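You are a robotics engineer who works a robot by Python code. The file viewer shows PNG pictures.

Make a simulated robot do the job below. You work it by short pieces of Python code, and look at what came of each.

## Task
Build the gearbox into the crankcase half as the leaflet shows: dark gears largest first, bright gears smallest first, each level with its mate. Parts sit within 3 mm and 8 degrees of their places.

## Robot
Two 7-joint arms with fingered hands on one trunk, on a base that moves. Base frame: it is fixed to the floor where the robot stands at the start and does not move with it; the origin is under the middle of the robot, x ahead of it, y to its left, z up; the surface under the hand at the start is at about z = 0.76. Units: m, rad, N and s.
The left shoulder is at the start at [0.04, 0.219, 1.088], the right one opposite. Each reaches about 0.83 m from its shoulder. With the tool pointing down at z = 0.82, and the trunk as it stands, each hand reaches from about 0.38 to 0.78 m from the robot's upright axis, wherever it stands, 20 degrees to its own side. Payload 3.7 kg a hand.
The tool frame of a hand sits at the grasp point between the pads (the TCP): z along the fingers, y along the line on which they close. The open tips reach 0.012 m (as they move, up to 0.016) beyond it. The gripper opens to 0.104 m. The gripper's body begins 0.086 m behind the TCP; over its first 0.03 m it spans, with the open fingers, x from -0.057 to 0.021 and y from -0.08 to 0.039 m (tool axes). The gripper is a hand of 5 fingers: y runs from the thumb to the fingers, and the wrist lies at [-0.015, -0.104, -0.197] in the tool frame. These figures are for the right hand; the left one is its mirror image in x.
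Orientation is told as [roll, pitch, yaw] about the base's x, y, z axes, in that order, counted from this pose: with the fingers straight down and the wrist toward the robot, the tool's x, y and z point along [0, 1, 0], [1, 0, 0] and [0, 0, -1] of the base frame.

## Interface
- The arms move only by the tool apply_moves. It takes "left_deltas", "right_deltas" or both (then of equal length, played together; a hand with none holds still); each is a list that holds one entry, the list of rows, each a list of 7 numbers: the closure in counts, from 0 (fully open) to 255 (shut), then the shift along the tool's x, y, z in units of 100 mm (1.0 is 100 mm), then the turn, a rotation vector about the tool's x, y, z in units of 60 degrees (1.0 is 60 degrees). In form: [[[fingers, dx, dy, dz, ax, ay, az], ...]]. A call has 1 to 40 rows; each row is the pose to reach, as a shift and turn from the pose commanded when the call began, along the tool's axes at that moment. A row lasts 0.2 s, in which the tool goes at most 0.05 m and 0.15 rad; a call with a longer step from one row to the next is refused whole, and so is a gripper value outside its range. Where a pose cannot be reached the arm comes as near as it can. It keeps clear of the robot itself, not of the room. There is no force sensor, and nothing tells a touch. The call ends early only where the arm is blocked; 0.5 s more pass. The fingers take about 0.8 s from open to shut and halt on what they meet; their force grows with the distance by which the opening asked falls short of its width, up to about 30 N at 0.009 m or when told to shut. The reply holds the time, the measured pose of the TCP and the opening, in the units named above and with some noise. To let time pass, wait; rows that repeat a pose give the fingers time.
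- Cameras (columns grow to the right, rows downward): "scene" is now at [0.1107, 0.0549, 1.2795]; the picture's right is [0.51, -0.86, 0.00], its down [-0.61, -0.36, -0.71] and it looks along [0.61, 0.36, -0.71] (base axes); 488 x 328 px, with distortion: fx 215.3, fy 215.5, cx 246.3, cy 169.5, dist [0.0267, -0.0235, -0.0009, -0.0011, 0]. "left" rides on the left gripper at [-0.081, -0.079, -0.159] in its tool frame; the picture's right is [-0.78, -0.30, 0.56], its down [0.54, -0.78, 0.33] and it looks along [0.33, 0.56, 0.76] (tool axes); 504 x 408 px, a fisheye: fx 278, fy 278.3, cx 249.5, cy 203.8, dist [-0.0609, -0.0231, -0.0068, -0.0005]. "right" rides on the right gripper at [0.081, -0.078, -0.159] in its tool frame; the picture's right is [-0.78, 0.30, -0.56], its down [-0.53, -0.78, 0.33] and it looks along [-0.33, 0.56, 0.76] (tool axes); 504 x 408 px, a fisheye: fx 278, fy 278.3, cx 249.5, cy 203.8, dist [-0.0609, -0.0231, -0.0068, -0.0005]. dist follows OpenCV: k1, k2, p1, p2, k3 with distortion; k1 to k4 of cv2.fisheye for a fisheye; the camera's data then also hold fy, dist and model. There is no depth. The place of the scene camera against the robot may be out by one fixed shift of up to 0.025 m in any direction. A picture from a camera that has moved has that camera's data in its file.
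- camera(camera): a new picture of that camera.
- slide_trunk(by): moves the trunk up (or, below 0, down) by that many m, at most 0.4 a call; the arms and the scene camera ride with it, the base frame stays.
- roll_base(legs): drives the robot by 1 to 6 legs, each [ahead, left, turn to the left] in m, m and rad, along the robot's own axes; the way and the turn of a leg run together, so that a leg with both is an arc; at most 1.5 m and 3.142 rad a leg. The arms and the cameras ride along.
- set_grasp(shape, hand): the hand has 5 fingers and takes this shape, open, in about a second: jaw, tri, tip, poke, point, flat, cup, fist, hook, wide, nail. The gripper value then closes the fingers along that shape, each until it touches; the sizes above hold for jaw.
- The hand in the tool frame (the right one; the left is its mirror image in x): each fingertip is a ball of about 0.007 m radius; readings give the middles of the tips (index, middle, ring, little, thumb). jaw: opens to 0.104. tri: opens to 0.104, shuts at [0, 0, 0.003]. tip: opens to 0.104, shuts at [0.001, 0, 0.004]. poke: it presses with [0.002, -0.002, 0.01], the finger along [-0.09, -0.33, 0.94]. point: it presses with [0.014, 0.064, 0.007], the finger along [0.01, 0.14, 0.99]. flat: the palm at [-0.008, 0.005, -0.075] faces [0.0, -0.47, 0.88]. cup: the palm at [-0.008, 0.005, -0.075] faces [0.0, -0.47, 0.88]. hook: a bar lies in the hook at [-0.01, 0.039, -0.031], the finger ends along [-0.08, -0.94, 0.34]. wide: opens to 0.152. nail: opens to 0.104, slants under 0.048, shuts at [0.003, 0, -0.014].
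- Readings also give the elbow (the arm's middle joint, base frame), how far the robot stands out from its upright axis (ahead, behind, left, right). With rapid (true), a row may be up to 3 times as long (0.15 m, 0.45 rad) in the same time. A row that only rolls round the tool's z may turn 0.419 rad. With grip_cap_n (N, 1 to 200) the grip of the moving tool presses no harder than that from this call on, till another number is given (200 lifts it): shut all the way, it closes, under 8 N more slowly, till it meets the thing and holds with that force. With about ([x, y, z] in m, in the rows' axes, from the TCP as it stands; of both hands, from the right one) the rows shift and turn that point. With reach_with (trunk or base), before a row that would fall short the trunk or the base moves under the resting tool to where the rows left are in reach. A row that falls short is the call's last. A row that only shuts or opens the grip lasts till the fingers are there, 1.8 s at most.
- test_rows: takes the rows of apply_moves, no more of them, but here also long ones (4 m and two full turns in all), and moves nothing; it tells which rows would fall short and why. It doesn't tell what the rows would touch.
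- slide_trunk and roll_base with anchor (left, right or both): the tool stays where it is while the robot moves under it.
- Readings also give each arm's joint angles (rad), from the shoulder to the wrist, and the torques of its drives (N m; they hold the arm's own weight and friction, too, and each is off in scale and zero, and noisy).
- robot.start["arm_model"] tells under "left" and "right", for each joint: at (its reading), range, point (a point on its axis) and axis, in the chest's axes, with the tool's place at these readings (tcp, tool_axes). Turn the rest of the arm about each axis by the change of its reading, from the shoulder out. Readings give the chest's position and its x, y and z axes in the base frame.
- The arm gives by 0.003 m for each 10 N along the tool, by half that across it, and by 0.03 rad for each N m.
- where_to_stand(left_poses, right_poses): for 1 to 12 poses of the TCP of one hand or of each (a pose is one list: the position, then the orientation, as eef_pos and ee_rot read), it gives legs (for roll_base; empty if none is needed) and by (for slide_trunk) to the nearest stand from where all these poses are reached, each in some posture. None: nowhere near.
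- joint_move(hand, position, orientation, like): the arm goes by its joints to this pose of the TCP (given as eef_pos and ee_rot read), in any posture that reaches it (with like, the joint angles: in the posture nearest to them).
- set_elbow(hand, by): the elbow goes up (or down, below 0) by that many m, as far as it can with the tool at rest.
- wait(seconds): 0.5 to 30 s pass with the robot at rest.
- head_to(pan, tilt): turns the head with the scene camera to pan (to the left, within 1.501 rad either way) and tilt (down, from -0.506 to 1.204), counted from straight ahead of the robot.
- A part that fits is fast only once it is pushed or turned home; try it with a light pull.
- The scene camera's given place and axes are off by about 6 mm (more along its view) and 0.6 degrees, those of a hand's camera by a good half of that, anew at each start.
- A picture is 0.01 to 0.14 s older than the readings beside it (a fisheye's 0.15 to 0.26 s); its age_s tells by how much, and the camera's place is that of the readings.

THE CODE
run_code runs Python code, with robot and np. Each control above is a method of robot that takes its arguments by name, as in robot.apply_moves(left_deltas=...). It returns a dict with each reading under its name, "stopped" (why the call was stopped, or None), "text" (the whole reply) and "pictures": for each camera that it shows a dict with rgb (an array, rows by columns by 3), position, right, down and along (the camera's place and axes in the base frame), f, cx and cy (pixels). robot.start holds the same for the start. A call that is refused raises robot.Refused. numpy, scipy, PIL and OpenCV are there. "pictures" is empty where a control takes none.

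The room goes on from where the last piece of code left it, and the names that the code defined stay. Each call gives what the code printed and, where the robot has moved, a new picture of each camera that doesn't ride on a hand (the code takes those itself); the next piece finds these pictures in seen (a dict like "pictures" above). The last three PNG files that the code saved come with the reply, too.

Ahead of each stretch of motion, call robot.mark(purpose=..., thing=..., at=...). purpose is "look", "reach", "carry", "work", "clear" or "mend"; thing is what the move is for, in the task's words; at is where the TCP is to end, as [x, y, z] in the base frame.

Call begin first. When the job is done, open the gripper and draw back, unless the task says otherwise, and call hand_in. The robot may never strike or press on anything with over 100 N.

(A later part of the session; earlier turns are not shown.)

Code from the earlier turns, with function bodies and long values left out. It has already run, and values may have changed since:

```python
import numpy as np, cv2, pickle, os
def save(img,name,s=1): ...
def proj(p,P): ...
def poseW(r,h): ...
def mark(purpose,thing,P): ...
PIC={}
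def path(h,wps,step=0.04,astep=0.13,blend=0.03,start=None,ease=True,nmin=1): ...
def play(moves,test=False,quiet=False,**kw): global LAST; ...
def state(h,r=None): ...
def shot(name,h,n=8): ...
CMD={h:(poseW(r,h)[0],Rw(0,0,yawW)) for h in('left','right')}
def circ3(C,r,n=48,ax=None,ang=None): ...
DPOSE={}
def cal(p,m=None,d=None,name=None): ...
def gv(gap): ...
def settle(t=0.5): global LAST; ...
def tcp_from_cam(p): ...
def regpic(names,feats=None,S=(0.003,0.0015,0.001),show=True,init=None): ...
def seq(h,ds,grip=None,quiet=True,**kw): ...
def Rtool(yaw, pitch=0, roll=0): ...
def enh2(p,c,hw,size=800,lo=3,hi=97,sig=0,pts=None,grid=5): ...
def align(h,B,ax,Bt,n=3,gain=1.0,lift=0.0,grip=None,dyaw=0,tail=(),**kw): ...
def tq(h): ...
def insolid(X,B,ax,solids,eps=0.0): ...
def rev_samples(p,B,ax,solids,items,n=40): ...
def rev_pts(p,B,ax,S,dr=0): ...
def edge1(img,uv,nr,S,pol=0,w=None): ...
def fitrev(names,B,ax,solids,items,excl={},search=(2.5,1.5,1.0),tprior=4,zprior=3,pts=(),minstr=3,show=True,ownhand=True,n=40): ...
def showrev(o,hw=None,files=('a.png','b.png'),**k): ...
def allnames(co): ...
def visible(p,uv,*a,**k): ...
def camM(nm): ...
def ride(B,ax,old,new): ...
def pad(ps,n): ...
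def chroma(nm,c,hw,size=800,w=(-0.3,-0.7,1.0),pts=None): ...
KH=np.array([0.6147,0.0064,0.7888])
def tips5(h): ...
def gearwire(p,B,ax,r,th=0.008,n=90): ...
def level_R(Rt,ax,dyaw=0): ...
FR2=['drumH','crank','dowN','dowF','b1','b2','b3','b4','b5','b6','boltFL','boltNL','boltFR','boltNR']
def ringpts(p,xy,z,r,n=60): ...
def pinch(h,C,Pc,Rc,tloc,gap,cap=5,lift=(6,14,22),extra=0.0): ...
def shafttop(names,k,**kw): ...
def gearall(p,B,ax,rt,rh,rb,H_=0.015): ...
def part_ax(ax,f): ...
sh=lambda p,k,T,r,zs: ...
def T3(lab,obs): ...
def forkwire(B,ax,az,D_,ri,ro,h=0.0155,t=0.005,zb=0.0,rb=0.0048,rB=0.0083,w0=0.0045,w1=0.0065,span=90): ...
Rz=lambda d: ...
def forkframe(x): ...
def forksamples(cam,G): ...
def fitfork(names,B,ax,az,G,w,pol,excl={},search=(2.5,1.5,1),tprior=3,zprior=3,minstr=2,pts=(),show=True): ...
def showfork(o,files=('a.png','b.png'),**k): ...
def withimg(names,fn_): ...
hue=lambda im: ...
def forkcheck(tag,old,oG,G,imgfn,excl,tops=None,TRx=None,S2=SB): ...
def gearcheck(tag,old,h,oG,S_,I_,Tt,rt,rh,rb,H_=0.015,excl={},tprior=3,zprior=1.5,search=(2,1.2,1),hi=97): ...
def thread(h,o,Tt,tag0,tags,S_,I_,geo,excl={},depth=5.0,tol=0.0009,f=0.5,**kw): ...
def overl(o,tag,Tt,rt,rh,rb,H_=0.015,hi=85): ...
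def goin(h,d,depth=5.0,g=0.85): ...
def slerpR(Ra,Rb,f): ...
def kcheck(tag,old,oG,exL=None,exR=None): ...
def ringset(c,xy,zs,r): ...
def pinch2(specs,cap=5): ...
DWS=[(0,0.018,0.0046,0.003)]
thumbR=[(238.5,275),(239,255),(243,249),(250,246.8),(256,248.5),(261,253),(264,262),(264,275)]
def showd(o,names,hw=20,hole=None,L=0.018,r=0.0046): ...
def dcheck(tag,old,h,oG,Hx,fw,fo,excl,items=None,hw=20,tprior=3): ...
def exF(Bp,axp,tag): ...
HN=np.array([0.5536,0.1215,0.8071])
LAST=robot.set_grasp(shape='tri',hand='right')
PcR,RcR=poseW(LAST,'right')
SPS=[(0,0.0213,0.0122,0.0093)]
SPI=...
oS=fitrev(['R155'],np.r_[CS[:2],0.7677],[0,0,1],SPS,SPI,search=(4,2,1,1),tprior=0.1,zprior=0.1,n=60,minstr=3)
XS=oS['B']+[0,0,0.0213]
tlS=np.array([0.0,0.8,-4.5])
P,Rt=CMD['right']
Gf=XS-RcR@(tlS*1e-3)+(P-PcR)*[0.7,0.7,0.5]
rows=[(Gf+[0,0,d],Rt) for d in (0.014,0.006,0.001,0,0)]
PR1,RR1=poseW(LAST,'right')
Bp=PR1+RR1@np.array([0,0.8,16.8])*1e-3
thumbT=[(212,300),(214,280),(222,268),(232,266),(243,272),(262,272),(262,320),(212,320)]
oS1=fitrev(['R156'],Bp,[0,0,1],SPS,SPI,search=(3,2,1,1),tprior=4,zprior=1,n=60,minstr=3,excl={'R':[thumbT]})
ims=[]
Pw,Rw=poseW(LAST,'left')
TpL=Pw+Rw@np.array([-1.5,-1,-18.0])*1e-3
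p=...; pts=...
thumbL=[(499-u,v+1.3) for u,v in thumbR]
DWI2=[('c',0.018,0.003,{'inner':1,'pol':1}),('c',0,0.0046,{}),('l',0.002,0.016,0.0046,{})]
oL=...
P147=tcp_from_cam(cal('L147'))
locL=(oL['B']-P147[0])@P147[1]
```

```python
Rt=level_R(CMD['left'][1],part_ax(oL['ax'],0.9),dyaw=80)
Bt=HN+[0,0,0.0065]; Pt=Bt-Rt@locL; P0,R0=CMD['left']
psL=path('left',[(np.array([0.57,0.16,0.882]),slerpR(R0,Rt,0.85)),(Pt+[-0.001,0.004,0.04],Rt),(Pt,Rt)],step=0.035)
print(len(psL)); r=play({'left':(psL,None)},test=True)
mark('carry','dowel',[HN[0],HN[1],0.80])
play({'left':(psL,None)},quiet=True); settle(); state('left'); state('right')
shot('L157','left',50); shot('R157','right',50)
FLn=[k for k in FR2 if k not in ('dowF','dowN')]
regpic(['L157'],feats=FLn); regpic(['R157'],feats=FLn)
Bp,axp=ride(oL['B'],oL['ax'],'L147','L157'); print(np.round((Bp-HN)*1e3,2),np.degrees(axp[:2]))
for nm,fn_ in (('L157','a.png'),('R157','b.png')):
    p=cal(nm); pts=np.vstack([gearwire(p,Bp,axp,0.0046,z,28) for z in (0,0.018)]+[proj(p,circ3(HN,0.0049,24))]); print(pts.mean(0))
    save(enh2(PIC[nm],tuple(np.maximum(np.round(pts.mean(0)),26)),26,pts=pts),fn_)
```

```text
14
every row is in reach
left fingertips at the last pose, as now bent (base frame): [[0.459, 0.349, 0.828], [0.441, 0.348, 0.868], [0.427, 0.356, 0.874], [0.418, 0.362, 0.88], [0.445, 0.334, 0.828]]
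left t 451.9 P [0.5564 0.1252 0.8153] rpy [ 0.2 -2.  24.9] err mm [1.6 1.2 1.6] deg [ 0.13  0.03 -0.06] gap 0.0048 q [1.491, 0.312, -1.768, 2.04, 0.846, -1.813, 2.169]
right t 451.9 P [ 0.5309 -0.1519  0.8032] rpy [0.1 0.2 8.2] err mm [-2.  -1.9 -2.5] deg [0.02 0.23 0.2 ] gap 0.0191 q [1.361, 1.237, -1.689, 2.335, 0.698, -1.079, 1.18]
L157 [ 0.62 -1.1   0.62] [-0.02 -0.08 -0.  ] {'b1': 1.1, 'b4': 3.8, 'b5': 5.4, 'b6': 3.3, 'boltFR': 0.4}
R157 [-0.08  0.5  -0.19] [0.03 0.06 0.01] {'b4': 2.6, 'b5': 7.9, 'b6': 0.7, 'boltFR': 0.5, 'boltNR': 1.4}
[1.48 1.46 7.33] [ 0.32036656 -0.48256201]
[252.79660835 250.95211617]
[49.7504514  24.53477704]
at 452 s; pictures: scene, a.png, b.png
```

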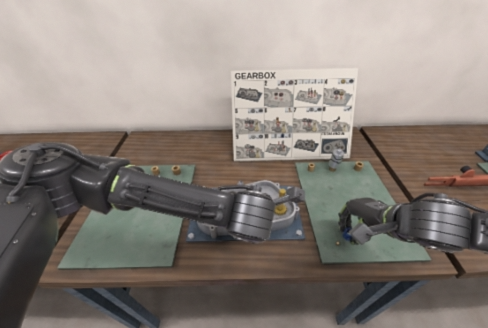

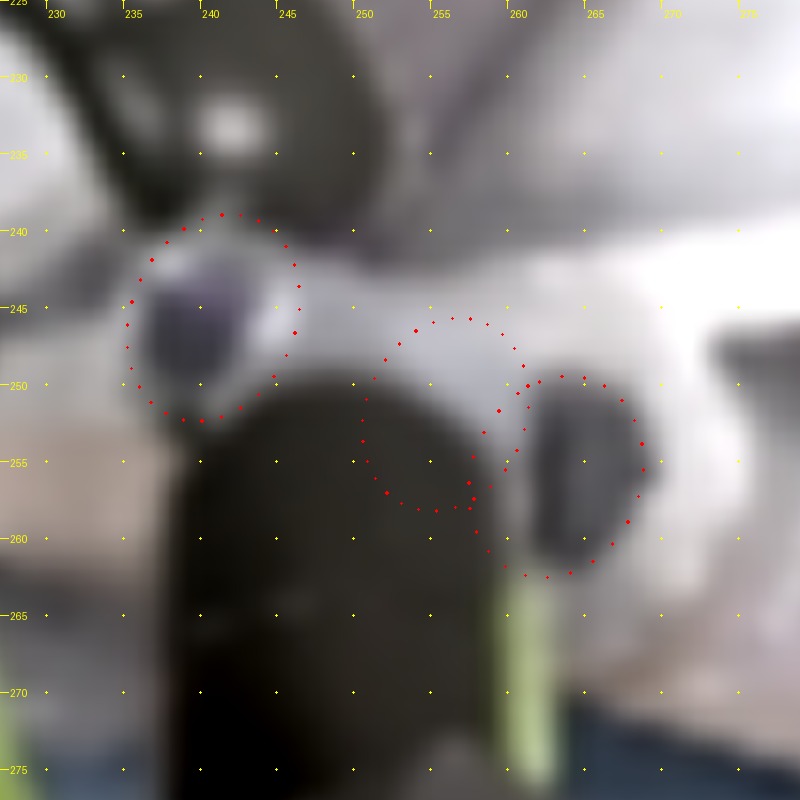

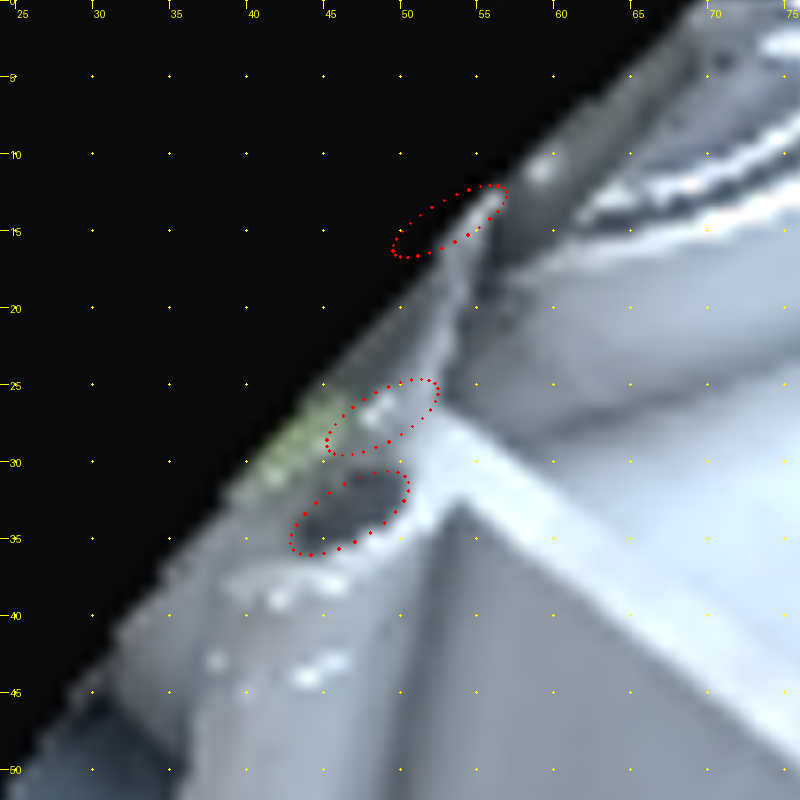

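```python
seq('left',[[-1.0,-1.1,-2.8],[-1.3,-1.5,-5.0]])
def lcheck(tag):
    shot('L'+tag,'left',50); shot('R'+tag,'right',50)
    regpic(['L'+tag],feats=FLn); regpic(['R'+tag],feats=FLn,show=False)
    Bp,axp=ride(oL['B'],oL['ax'],'L147','L'+tag); print(np.round((Bp-HN)*1e3,2),np.degrees(axp[:2]))
    for nm,fn_ in (('L'+tag,'a.png'),('R'+tag,'b.png')):
        p=cal(nm); pts=np.vstack([gearwire(p,Bp,axp,0.0046,z,28) for z in (0,0.018)]+[proj(p,circ3(HN,0.0049,24))])
        save(enh2(PIC[nm],tuple(np.maximum(np.round(pts.mean(0)),22)),22,pts=pts),fn_)
    return Bp,axp
Bp,axp=lcheck('158')
```

```text
left t 453.3 P [0.5532 0.1246 0.8087] rpy [ 0.3 -2.1 25. ] err mm [-0.4  2.1  0. ] deg [ 0.21  0.   -0.  ] gap 0.0048 q [1.478, 0.307, -1.777, 2.039, 0.834, -1.815, 2.18]
L158 [-0.14  0.64 -0.25] [0.01 0.02 0.01] {'drumH': 12.2, 'b1': 1.6, 'b4': 3.1, 'b5': 6.1, 'boltFR': 0.4, 'boltNR': 1.6}
[-1.21  0.08  1.92] [ 0.41354608 -0.54806293]
at 453 s; pictures: scene, a.png, b.png
```

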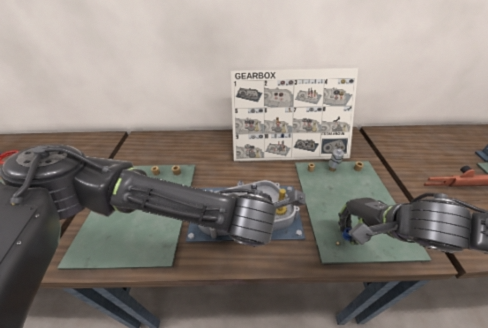

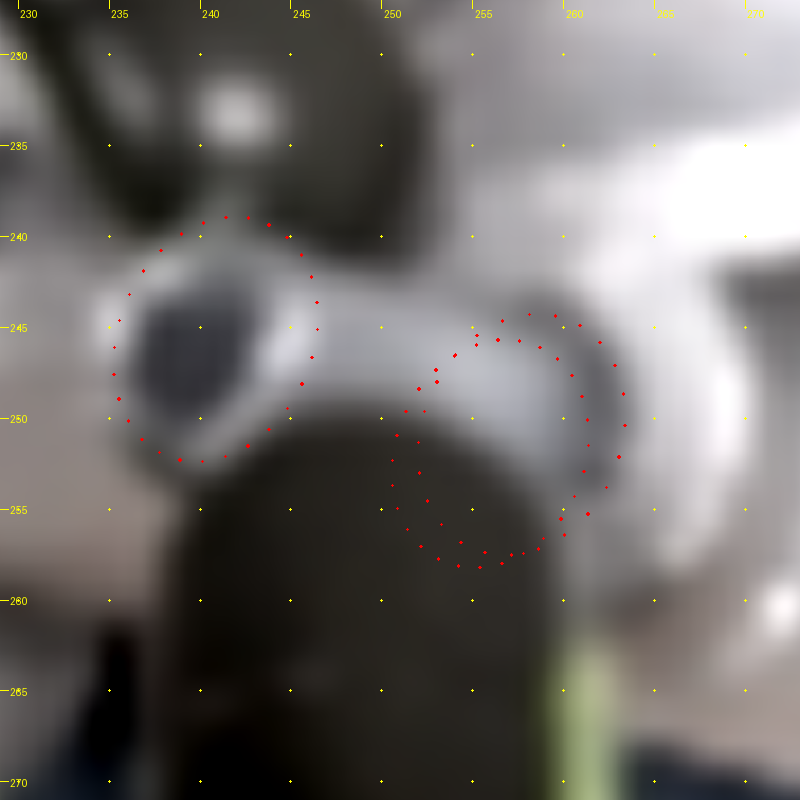

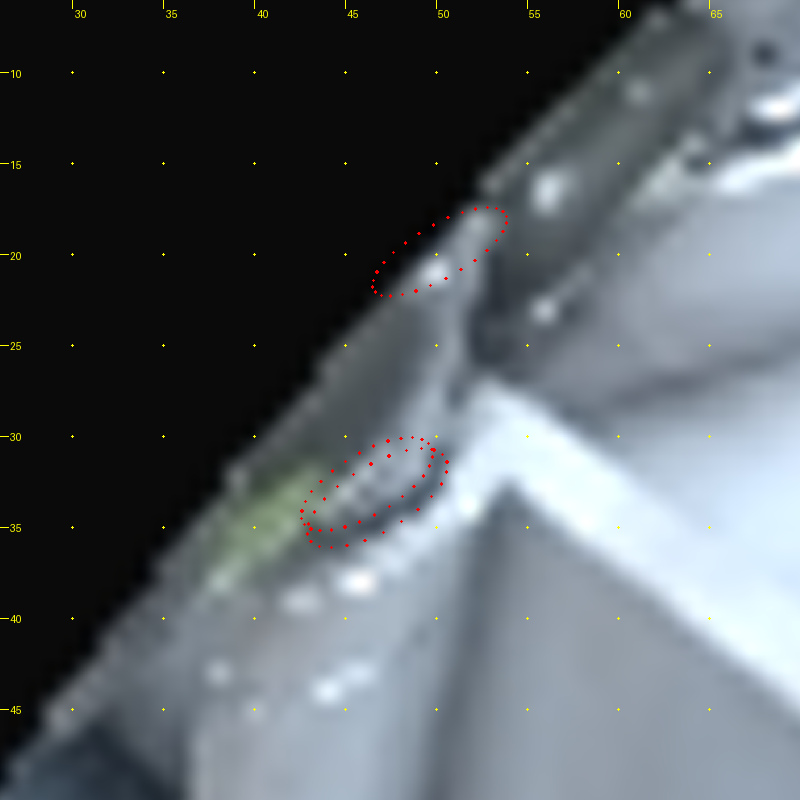

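```python
print(tq('left'))
seq('left',[[1.15,-0.35,-0.3],[1.15,-0.35,-1.6],[1.15,-0.35,-3.3],[1.15,-0.35,-5.0]]); print(tq('left'))
Bp,axp=lcheck('159')
```

```text
{'left_joint torques': [13.2, 0.9, 5.7, 0.8, -0.5, -0.4, -0.1]}
left t 454.9 P [0.5551 0.1229 0.8039] rpy [ 0.3 -2.1 25. ] err mm [0.5 0.7 0.2] deg [ 0.21  0.   -0.  ] gap 0.0047 q [1.468, 0.304, -1.784, 2.026, 0.822, -1.806, 2.178]
{'left_joint torques': [13.1, 0.7, 5.9, 1.1, -0.4, -0.4, -0.1]}
L159 [-0.03 -0.35  0.34] [ 0.01  0.01 -0.05] {'drumH': 17.6, 'b1': 2.3, 'b4': 2.7, 'b5': 7.8, 'boltFR': 0.3, 'boltNR': 1.7}
[ 0.49 -0.83 -3.45] [ 0.39454238 -0.5112282 ]
at 455 s; pictures: scene, a.png, b.png
```

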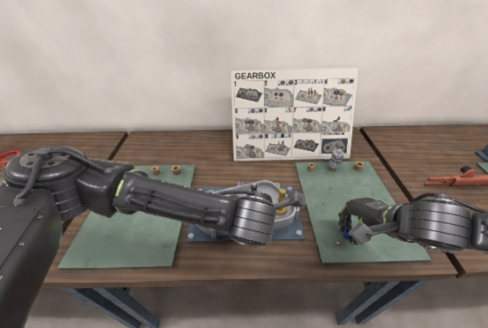

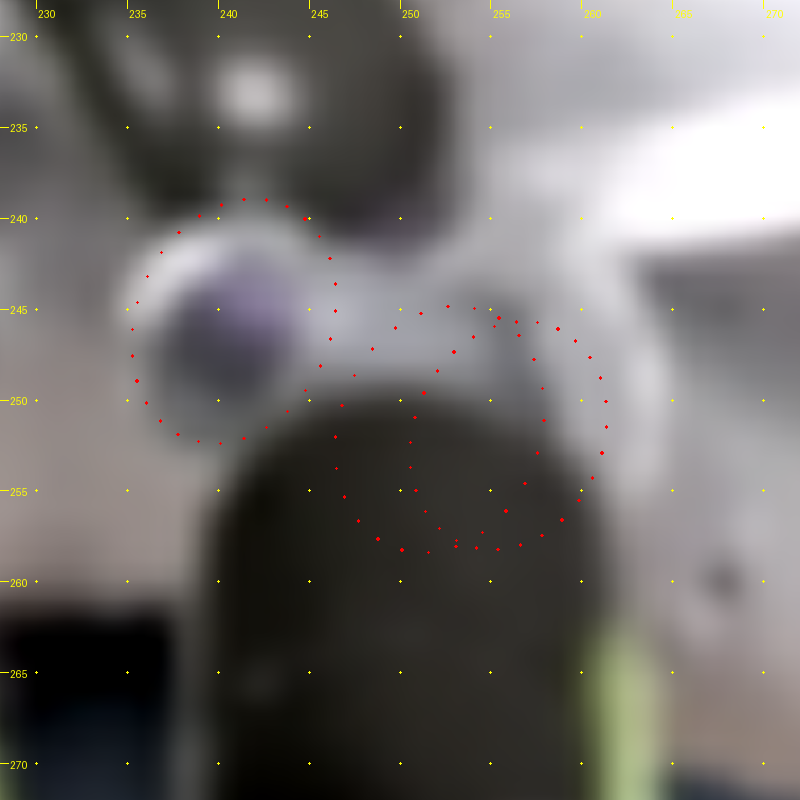

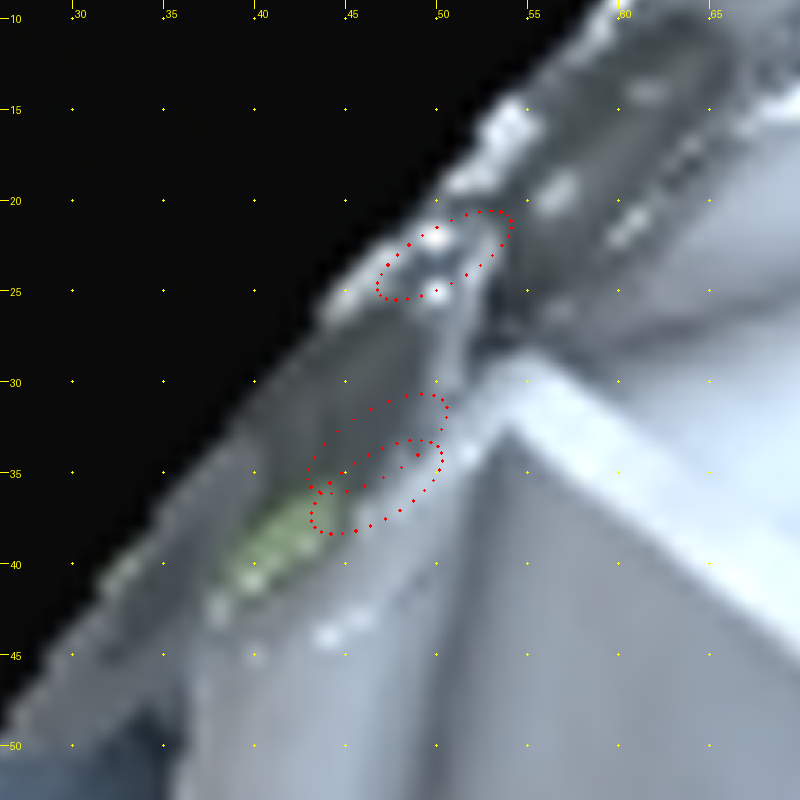

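```python
P,Rt=CMD['left']
play({'left':([(P+[-0.0003,0.0004,-0.0029],Rt)],None)},quiet=True); state('left'); print(tq('left'))
P,Rt=CMD['left']
mark('clear','dowel',P+[0,0,0.04])
rows=[(P,Rt)]+[(P+np.array([0,0,d]),Rt) for d in (0.005,0.016,0.035)]
play({'left':(rows,[gv(0.024)]*4)},quiet=True); settle(); state('left')
shot('L160','left',50); shot('R160','right',50)
regpic(['L160'],feats=FLn); regpic(['R160'],feats=FLn,show=False)
for nm,fn_ in (('L160','a.png'),('R160','b.png')):
    p=cal(nm); pts=np.vstack([proj(p,circ3(HN+[0,0,z],0.0046,24)) for z in (0,0.0103)])
    save(enh2(PIC[nm],tuple(np.round(pts.mean(0))),22,pts=pts),fn_)
for Pw_,yw in (([0.77,0.24,0.89],-105),([0.75,0.23,0.89],-105)):
    play({'left':([(np.array([0.6,0.22,0.89]),Rtool(-40)),(np.array(Pw_),Rtool(yw))],None)},test=True)
```

```text
left t 455.4 P [0.5538 0.1242 0.8014] rpy [ 0.3 -2.1 25. ] err mm [-0.6  1.6  0.6] deg [ 0.21  0.   -0.  ] gap 0.0047 q [1.464, 0.305, -1.787, 2.028, 0.817, -1.803, 2.18]
{'left_joint torques': [12.2, 0.5, 5.5, 0.8, -0.6, -0.4, -0.1]}
left t 457.8 P [0.5536 0.1223 0.8354] rpy [ 0.3 -2.1 25. ] err mm [-0.7 -0.3 -0.4] deg [ 0.24 -0.05  0.06] gap 0.0246 q [1.578, 0.295, -1.808, 2.051, 0.925, -1.782, 2.213]
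L160 [ 0.03 -0.17  0.46] [ 0.01 -0.01  0.  ] {'drumH': 10.5, 'b1': 1.9, 'b4': 4.9, 'b5': 4.6, 'b6': 3.2, 'boltFL': 1.1, 'boltFR': 0.3, 'boltNR': 1.6}
left hand would fall short: row 2 (row 2: the arm is stretched; short by 0.015 m and 0.105 rad; no clear posture reaches the last pose from here; it does with the base 0.1 m ahead and 0.0 to the left; it does with the tool turned by [0.436, -0.297, 0.0] rad about the base axes; with reach_with the robot looks for a place from which the rows are in reach)
left fingertips at the last pose, as now bent (base frame): [[0.599, 0.522, 0.904], [0.605, 0.547, 0.938], [0.621, 0.553, 0.946], [0.633, 0.556, 0.952], [0.592, 0.561, 0.905]]
every row is in reach
left fingertips at the last pose, as now bent (base frame): [[0.585, 0.505, 0.904], [0.591, 0.529, 0.938], [0.607, 0.535, 0.946], [0.619, 0.538, 0.952], [0.578, 0.543, 0.905]]
at 458 s; pictures: scene, a.png, b.png
```

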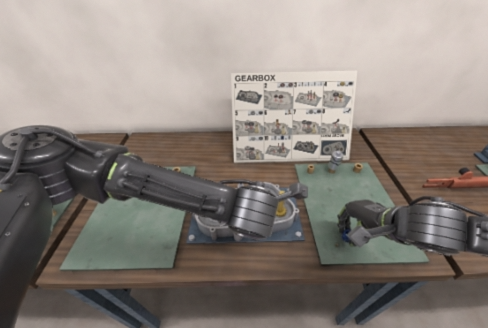

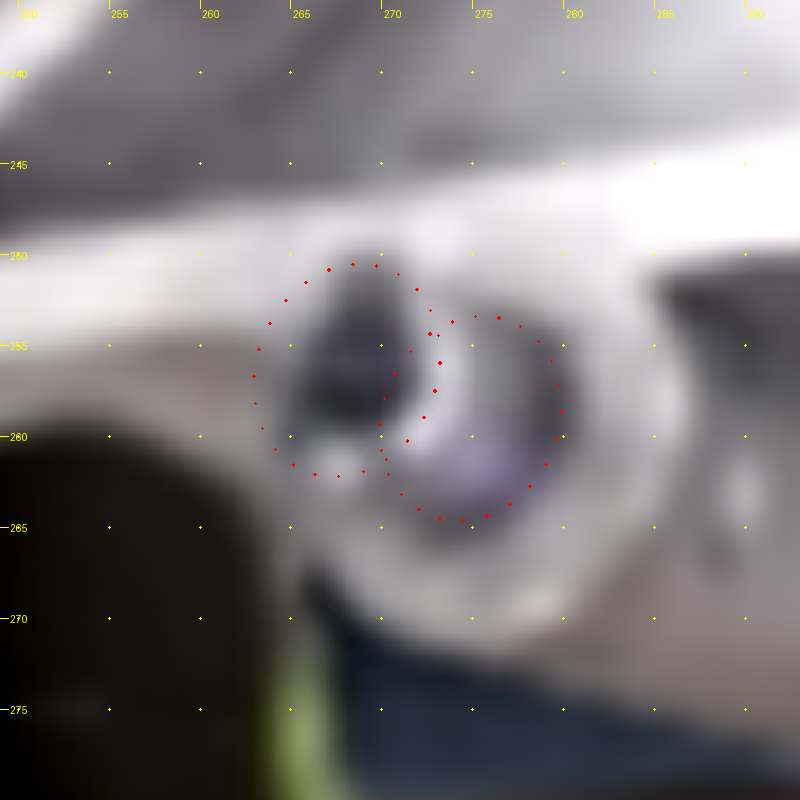

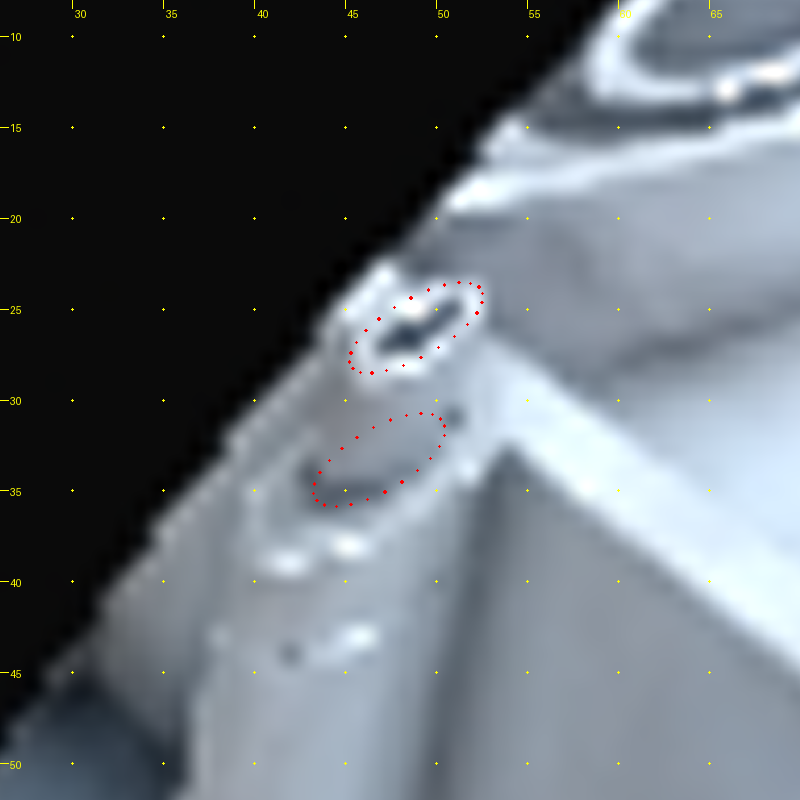

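```python
P0,R0=CMD['left']; RwL=Rtool(-105); PwL=np.array([0.75,0.23,0.89])
psL=path('left',[(np.array([0.56,0.15,0.885]),slerpR(R0,RwL,0.08)),(np.array([0.63,0.235,0.895]),slerpR(R0,RwL,0.5)),(PwL,RwL)])
locS=(oS1['B']-PR1)@RR1
Rt=level_R(CMD['right'][1],part_ax(oS1['ax'],0.8),dyaw=-4)
TK=np.r_[KH[:2],0.8714]; Pt=TK+[0,0,0.008]-Rt@locS
P0,R0=CMD['right']
psR=path('right',[(np.array([0.55,-0.12,0.87]),slerpR(R0,Rt,0.5)),(Pt+[-0.008,-0.016,0.014],Rt),(Pt,Rt)],step=0.03)
n=len(psL); print(n,len(psR))
psR=[CMD['right']]*(n-len(psR))+list(psR)
r=play({'left':(psL,None),'right':(psR,None)},test=True)
mark('carry','blue spring',[KH[0],KH[1],0.82])
play({'left':(psL,None),'right':(psR,None)},quiet=True); settle(); state('left'); state('right')
shot('L161','left',40); shot('R161','right',40)
regpic(['L161'],feats=FLn); regpic(['R161'],feats=FLn)
Bp,axp=ride(oS1['B'],oS1['ax'],'R156','R161'); print(np.round((Bp-TK)*1e3,2),np.degrees(axp[:2]))
for nm,fn_,hw in (('L161','a.png',36),('R161','b.png',50)):
    p=cal(nm); pts=np.vstack([gearwire(p,Bp,axp,r,z,36) for z,r in ((0,0.0122),(0.0213,0.0122),(0.0213,0.0093))]+[proj(p,circ3(TK-[0,0,z],0.0075,24)) for z in (0,0.03)]); print(pts.mean(0))
    save(enh2(PIC[nm],tuple(np.maximum(np.round(pts.mean(0)),hw)),hw,pts=pts),fn_)
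save(np.clip(PIC['L161']['rgbf'],0,255).astype(np.uint8),'c.png',2)
```

```text
20 10
left hand would fall short: row 20 (row 20: joint 4 at its end (1 is at the shoulder); short by 0.004 m and 0.017 rad; no clear posture reaches the last pose from here; it does with the base 0.1 m ahead and 0.0 to the left; it does with the tool turned by [0.052, -0.262, 0.0] rad about the base axes; with reach_with the robot looks for a place from which the rows are in reach)
left fingertips at the last pose, as now bent (base frame): [[0.585, 0.505, 0.904], [0.591, 0.529, 0.938], [0.607, 0.535, 0.946], [0.619, 0.538, 0.952], [0.578, 0.543, 0.905]]
right fingertips at the last pose, as now bent (base frame): [[0.561, 0.278, 0.891], [0.569, 0.262, 0.892], [0.563, 0.238, 0.961], [0.568, 0.227, 0.965], [0.535, 0.254, 0.894]]
left t 462.9 P [0.7477 0.2318 0.8914] rpy [  -0.1    0.1 -103.4] err mm [-2.3  1.8  1.4] deg [0.08 0.1  1.59] gap 0.0246 q [1.553, 0.148, -1.499, 0.202, 2.138, -1.67, -1.712]
right t 462.9 P [0.6111 0.0055 0.8944] rpy [2.2 2.1 4.1] err mm [ 0.5 -2.5 -2. ] deg [ 0.   -0.17  0.09] gap 0.0194 q [1.553, 0.625, -1.552, 2.016, 0.976, -1.405, 1.37]
L161 [ 0.38 -0.35  1.2 ] [-0.07  0.01 -0.03] {'drumH': 27.8, 'crank': 10.3, 'b1': 1.0, 'b2': 7.6, 'b3': 4.2, 'b4': 9.5, 'b6': 1.5, 'boltFL': 2.2, 'boltNL': 1.6, 'boltFR': 4.0, 'boltNR': 6.6}
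R161 [ 0.88 -0.23 -0.47] [-0.02 -0.03 -0.17] {'drumH': 6.6, 'crank': 13.5, 'b1': 5.2, 'b2': 6.5, 'b3': 16.5, 'b4': 52.9, 'b6': 6.2, 'boltFL': 0.6, 'boltNL': 2.1, 'boltNR': 2.0}
[-2.01 -1.11  6.12] [-0.86371024  0.63059471]
[246.96645778  49.88773886]
[238.205276   249.66581756]
at 463 s; pictures: scene, a.png, b.png, c.png
```

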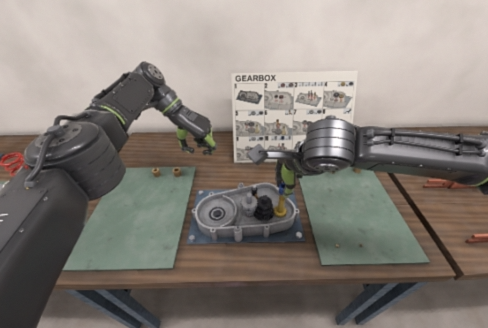

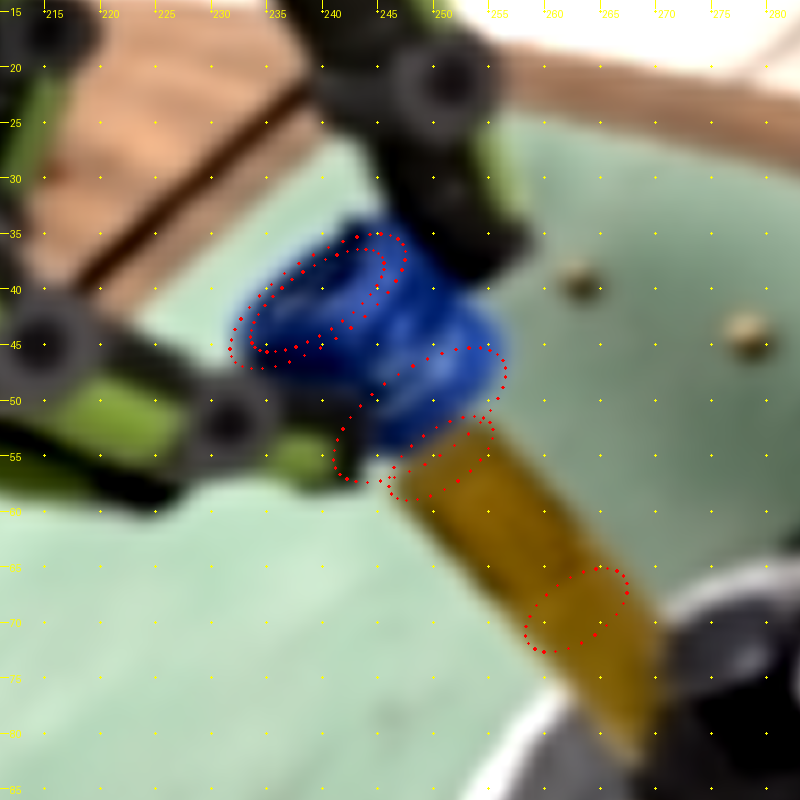

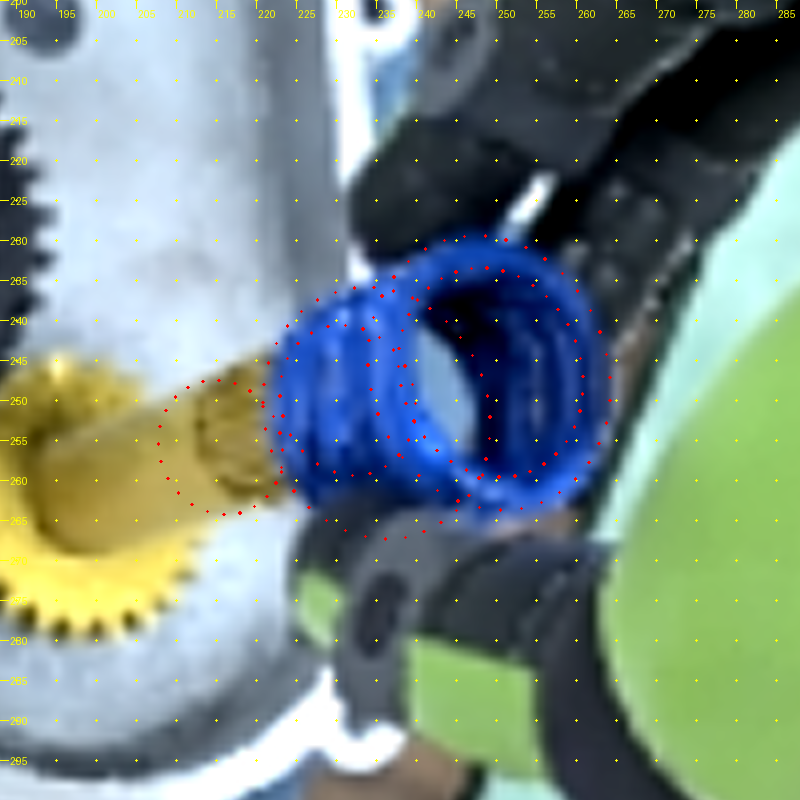

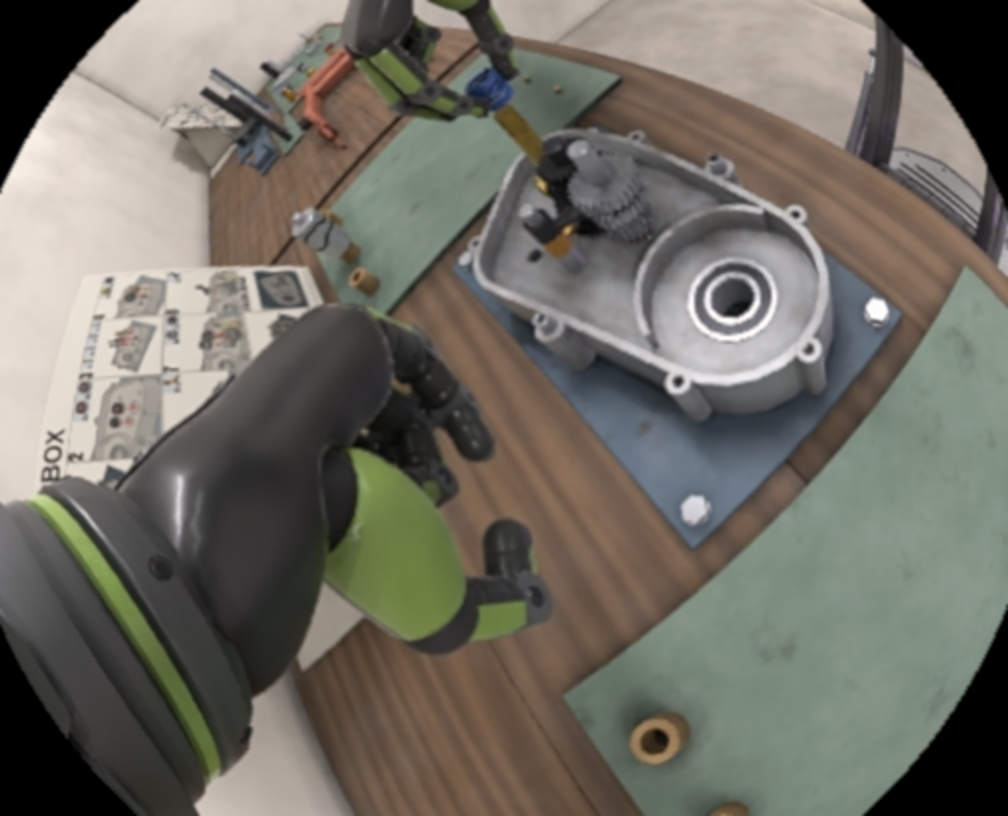

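```python
CMD['left']=poseW(LAST,'left')
TKx,oK=shafttop(['L161','R161'],'kick',s0=0.045)
exS={'R':[thumbT],'L':[(236,47,246,60),(244,28,260,42)]}
oS2=fitrev(['L161','R161'],Bp,axp,SPS,SPI,search=(2,1.5,1),tprior=3,zprior=2,n=60,minstr=3,excl=exS)
print(np.round((oS2['B']-TK)*1e3,2))
showrev(oS2)
```

```text
B [0.61439 0.00525 0.78843] tilt deg [0.09 1.2 ] sd mm [0.41 0.53 0.21] [0.37 0.51] {'L161': (70, 70), 'R161': (34, 37)} dr [-0.4, -0.3, 0.0, 0.1]
kick [0.6145 0.007  0.871 ] [-0.19  0.58]
B [0.6112  0.006   0.87947] tilt deg [ 1.16 -0.79] sd mm [0.2  0.22 0.25] [0.96 0.94] {'L161': (32, 35), 'R161': (76, 82)} dr [-0.9, 0.0, 0.3, 0.2, -0.3, -0.1]
[-3.5  -0.4   8.07]
at 463 s; pictures: a.png, b.png
```

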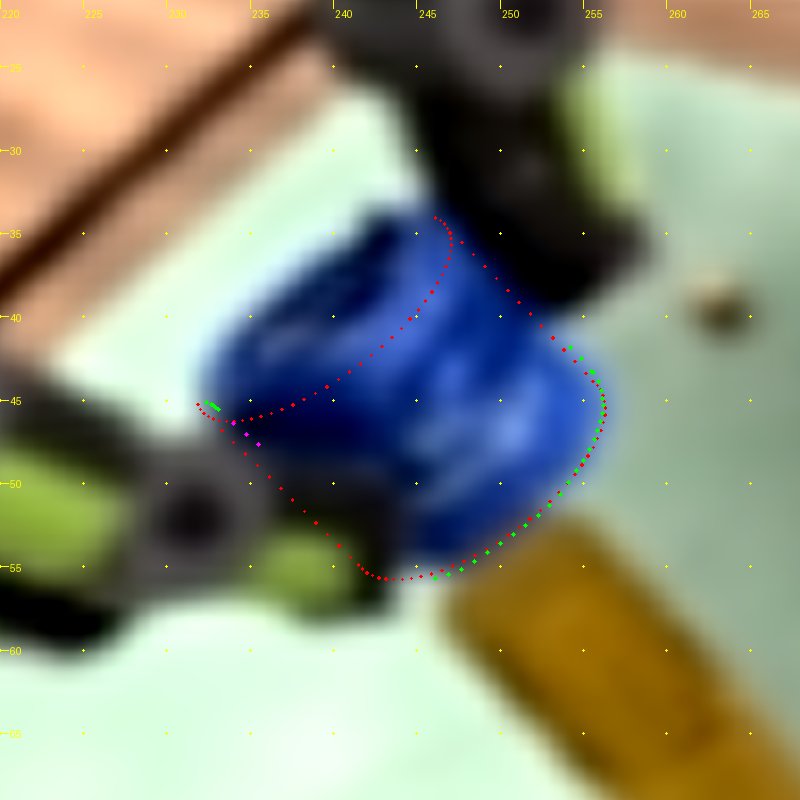

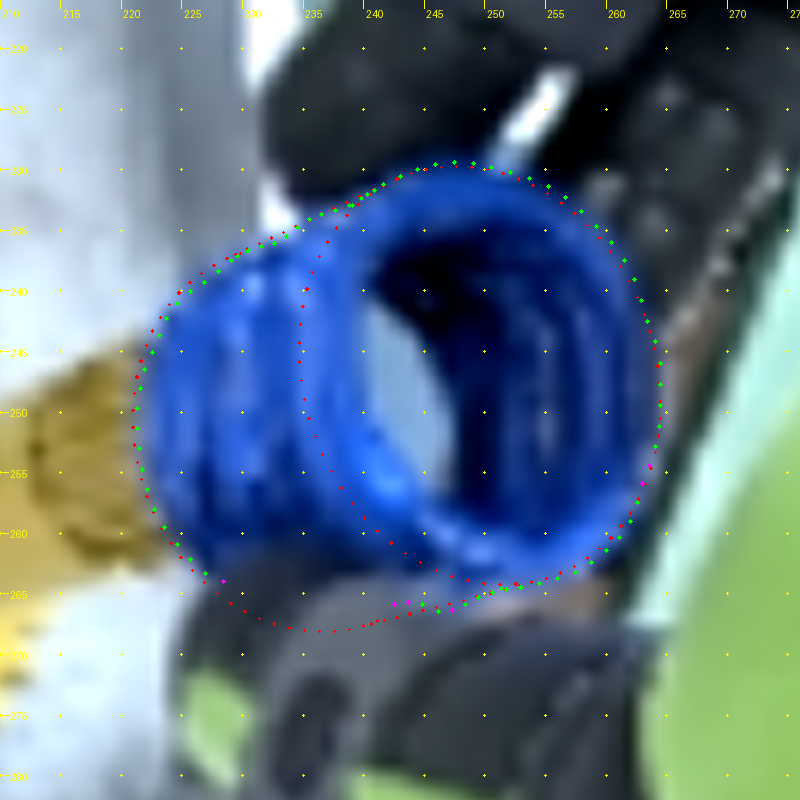

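```python
TK=np.array([0.6146,0.0068,0.8712])
align('right',oS2['B'],part_ax(oS2['ax'],0.3),TK+[0,0,0.0028],n=2)
def scheck(tag,old,oG,items=SPI):
    shot('L'+tag,'left',30); shot('R'+tag,'right',30)
    regpic(['L'+tag],feats=FLn,show=False); regpic(['R'+tag],feats=FLn,show=False)
    Bp,axp=ride(oG['B'],oG['ax'],'R'+old,'R'+tag); print('ride',np.round((Bp-TK)*1e3,2),np.round(np.degrees(axp[:2]),2))
    d=proj(cal('L'+tag),Bp+axp*0.012)[0]-proj(cal('L161'),oS2['B']+oS2['ax']*0.012)[0]
    ex={'R':[thumbT],'L':[tuple(np.array(b)+np.r_[d,d]) for b in exS['L']]}
    o=fitrev(['L'+tag,'R'+tag],Bp,axp,SPS,items,search=(2,1.5,1),tprior=2,zprior=1.5,n=60,minstr=3,excl=ex); print('fit',np.round((o['B']-TK)*1e3,2))
    for nm,fn_,hw in (('L'+tag,'a.png',36),('R'+tag,'b.png',50)):
        p=cal(nm); pts=np.vstack([gearwire(p,o['B'],o['ax'],r,z,36) for z,r in ((0,0.0122),(0.0213,0.0122),(0.0213,0.0093))]); c_=np.round(pts.mean(0))
        pts=np.vstack([pts]+[proj(p,circ3(TK-[0,0,z],0.0075,24)) for z in (0,)])
        save(enh2(PIC[nm],tuple(np.maximum(c_,hw)),hw,pts=pts),fn_)
    return o
oS3=scheck('162','161',oS2)
```

```text
right t 464.1 P [0.6135 0.0075 0.8899] rpy [2.2 2.2 4. ] err mm [-0.5 -1.3 -1. ] deg [ 0.23  0.29 -0.02] gap 0.0191 q [1.543, 0.614, -1.557, 1.998, 0.962, -1.396, 1.368]
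ride [-0.09  1.71  2.6 ] [ 1.17 -0.75]
B [0.61449 0.00873 0.87384] tilt deg [ 1.45 -0.12] sd mm [0.21 0.21 0.26] [0.99 0.9 ] {'L162': (32, 35), 'R162': (78, 80)} dr [-0.7, -0.2, -0.8, 0.2, -0.4, 0.0]
fit [-0.11  1.93  2.64]
at 464 s; pictures: scene, a.png, b.png
```

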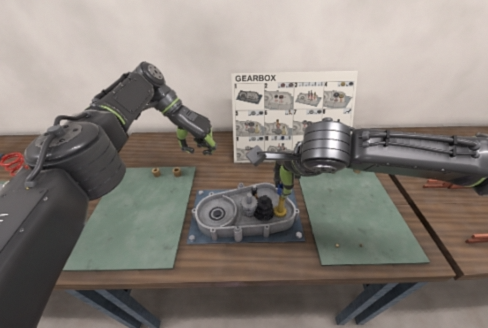

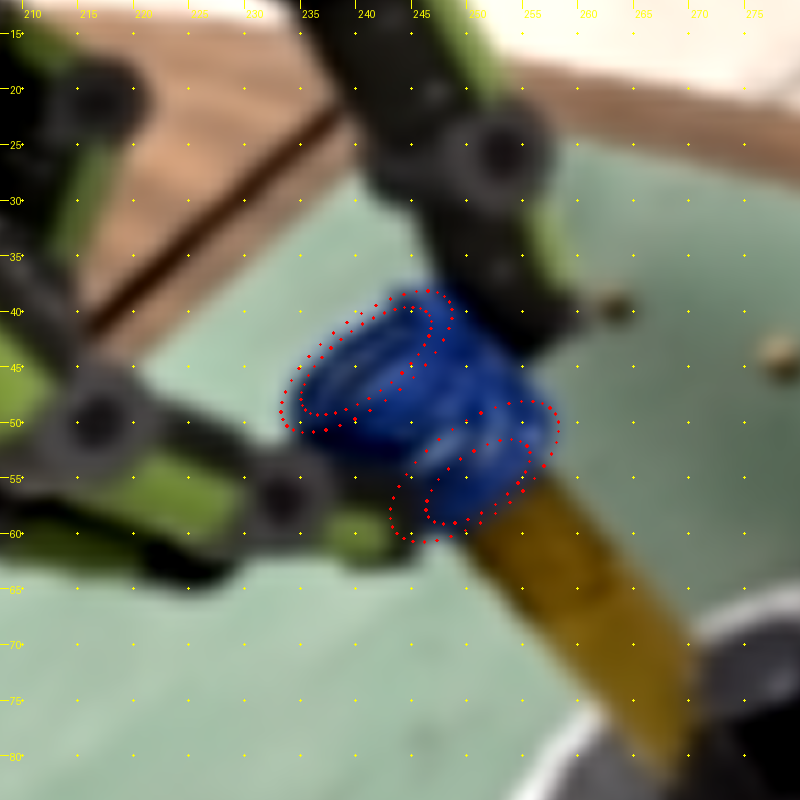

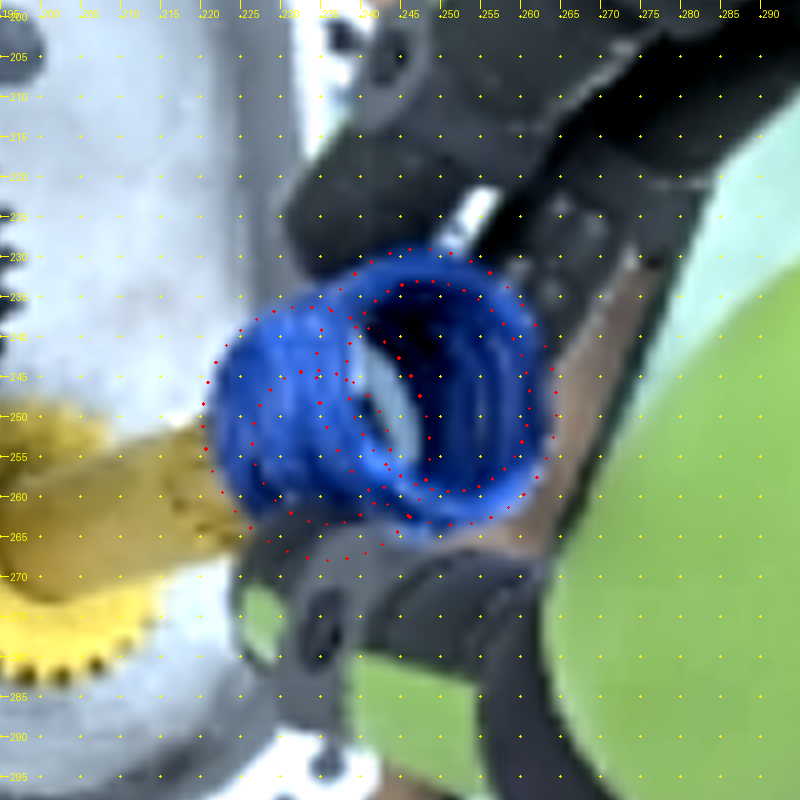

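```python
print(tq('right'))
seq('right',[[0.1,-1.3,-0.6],[0.1,-1.4,-3.5],[0.1,-1.4,-7.5],[0.1,-1.4,-12.5]]); print(tq('right'))
oS4=scheck('163','162',oS3)
```

```text
{'right_joint torques': [15.2, 0.7, 7.0, 0.7, -0.7, 0.2, -0.0]}
right t 465.7 P [0.614  0.0066 0.8793] rpy [2.2 2.2 4. ] err mm [-0.1 -0.8  0.9] deg [ 0.23  0.29 -0.02] gap 0.0191 q [1.52, 0.62, -1.567, 2.0, 0.935, -1.382, 1.372]
{'right_joint torques': [15.2, 0.5, 6.7, 0.5, -0.7, 0.2, -0.1]}
ride [ 0.06  0.06 -8.29] [ 1.45 -0.22]
B [0.61453 0.007   0.86348] tilt deg [0.79 0.36] sd mm [0.19 0.21 0.16] [0.72 0.68] {'L163': (51, 56), 'R163': (76, 79)} dr [-0.1, -0.2, -0.4, 0.2, -0.4, -0.1]
fit [-0.07  0.2  -7.72]
at 466 s; pictures: scene, a.png, b.png
```

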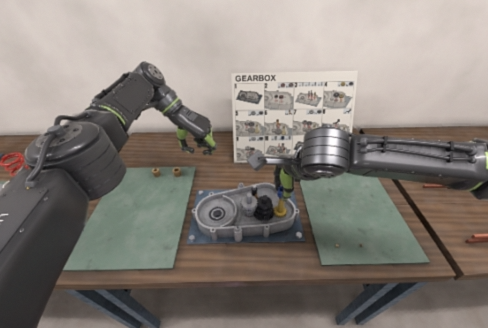

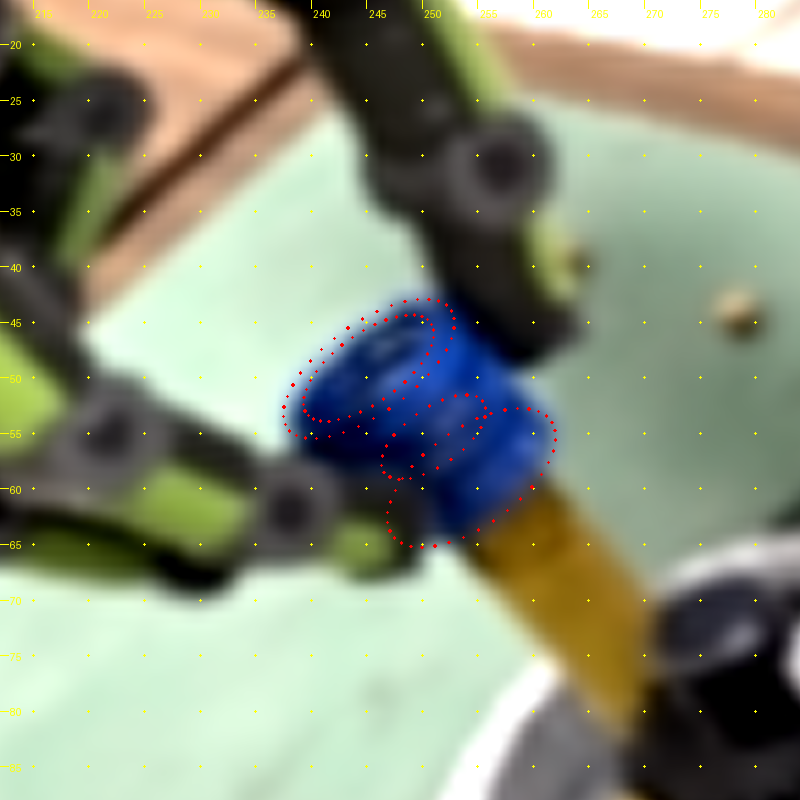

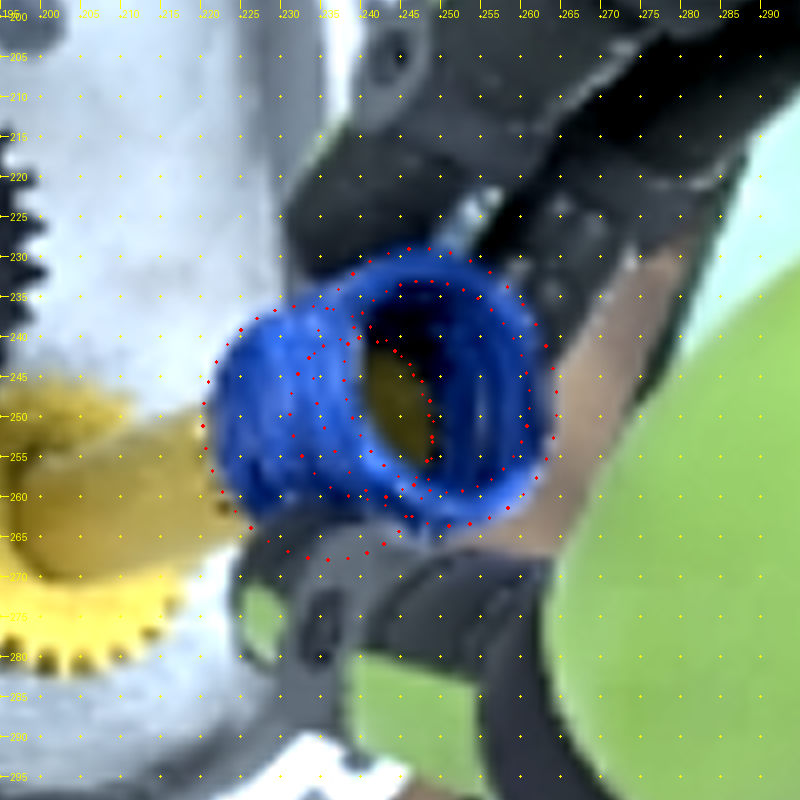

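```python
P,Rt=CMD['right']
play({'right':([(P+[0,-0.0002,-d],Rt) for d in (0.008,0.022,0.037,0.048,0.054)],None)},quiet=True); state('right'); print(tq('right'))
shot('R164','right',12); shot('L164','left',12)
P,Rt=CMD['right']
mark('clear','blue spring',P+[0,0,0.07])
rows=[(P,Rt)]+[(P+np.array([0,-0.0005,d]),Rt) for d in (0.0,0.008,0.028,0.055,0.072)]
play({'right':(rows,[gv(0.036)]*6)},quiet=True); settle(); state('right')
shot('L165','left',30); shot('R165','right',30)
regpic(['L165'],feats=FLn,show=False); regpic(['R165'],feats=FLn,show=False)
Bs=np.r_[KH[:2],0.7998]
for nm,fn_,hw in (('L165','a.png',36),('R165','b.png',44)):
    p=cal(nm); pts=np.vstack([gearwire(p,Bs,np.array([0,0,1.]),r,z,36) for z,r in ((0,0.0122),(0.0213,0.0122))]); c_=np.round(pts.mean(0))
    save(enh2(PIC[nm],tuple(np.maximum(c_,hw)),hw,pts=pts),fn_)
```

```text
right t 467.0 P [0.6131 0.0063 0.823 ] rpy [2.2 2.3 4. ] err mm [-1.  -0.9 -1.4] deg [ 0.22  0.4  -0.02] gap 0.0191 q [1.428, 0.613, -1.642, 1.972, 0.806, -1.304, 1.415]
{'right_joint torques': [15.2, -0.1, 7.1, 1.1, -0.8, 0.2, -0.1]}
right t 469.8 P [0.6167 0.0059 0.8953] rpy [2.2 2.2 4. ] err mm [ 2.7 -0.8 -1.1] deg [ 0.23  0.29 -0.02] gap 0.0362 q [1.541, 0.62, -1.553, 1.993, 0.965, -1.393, 1.358]
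at 470 s; pictures: scene, a.png, b.png
```

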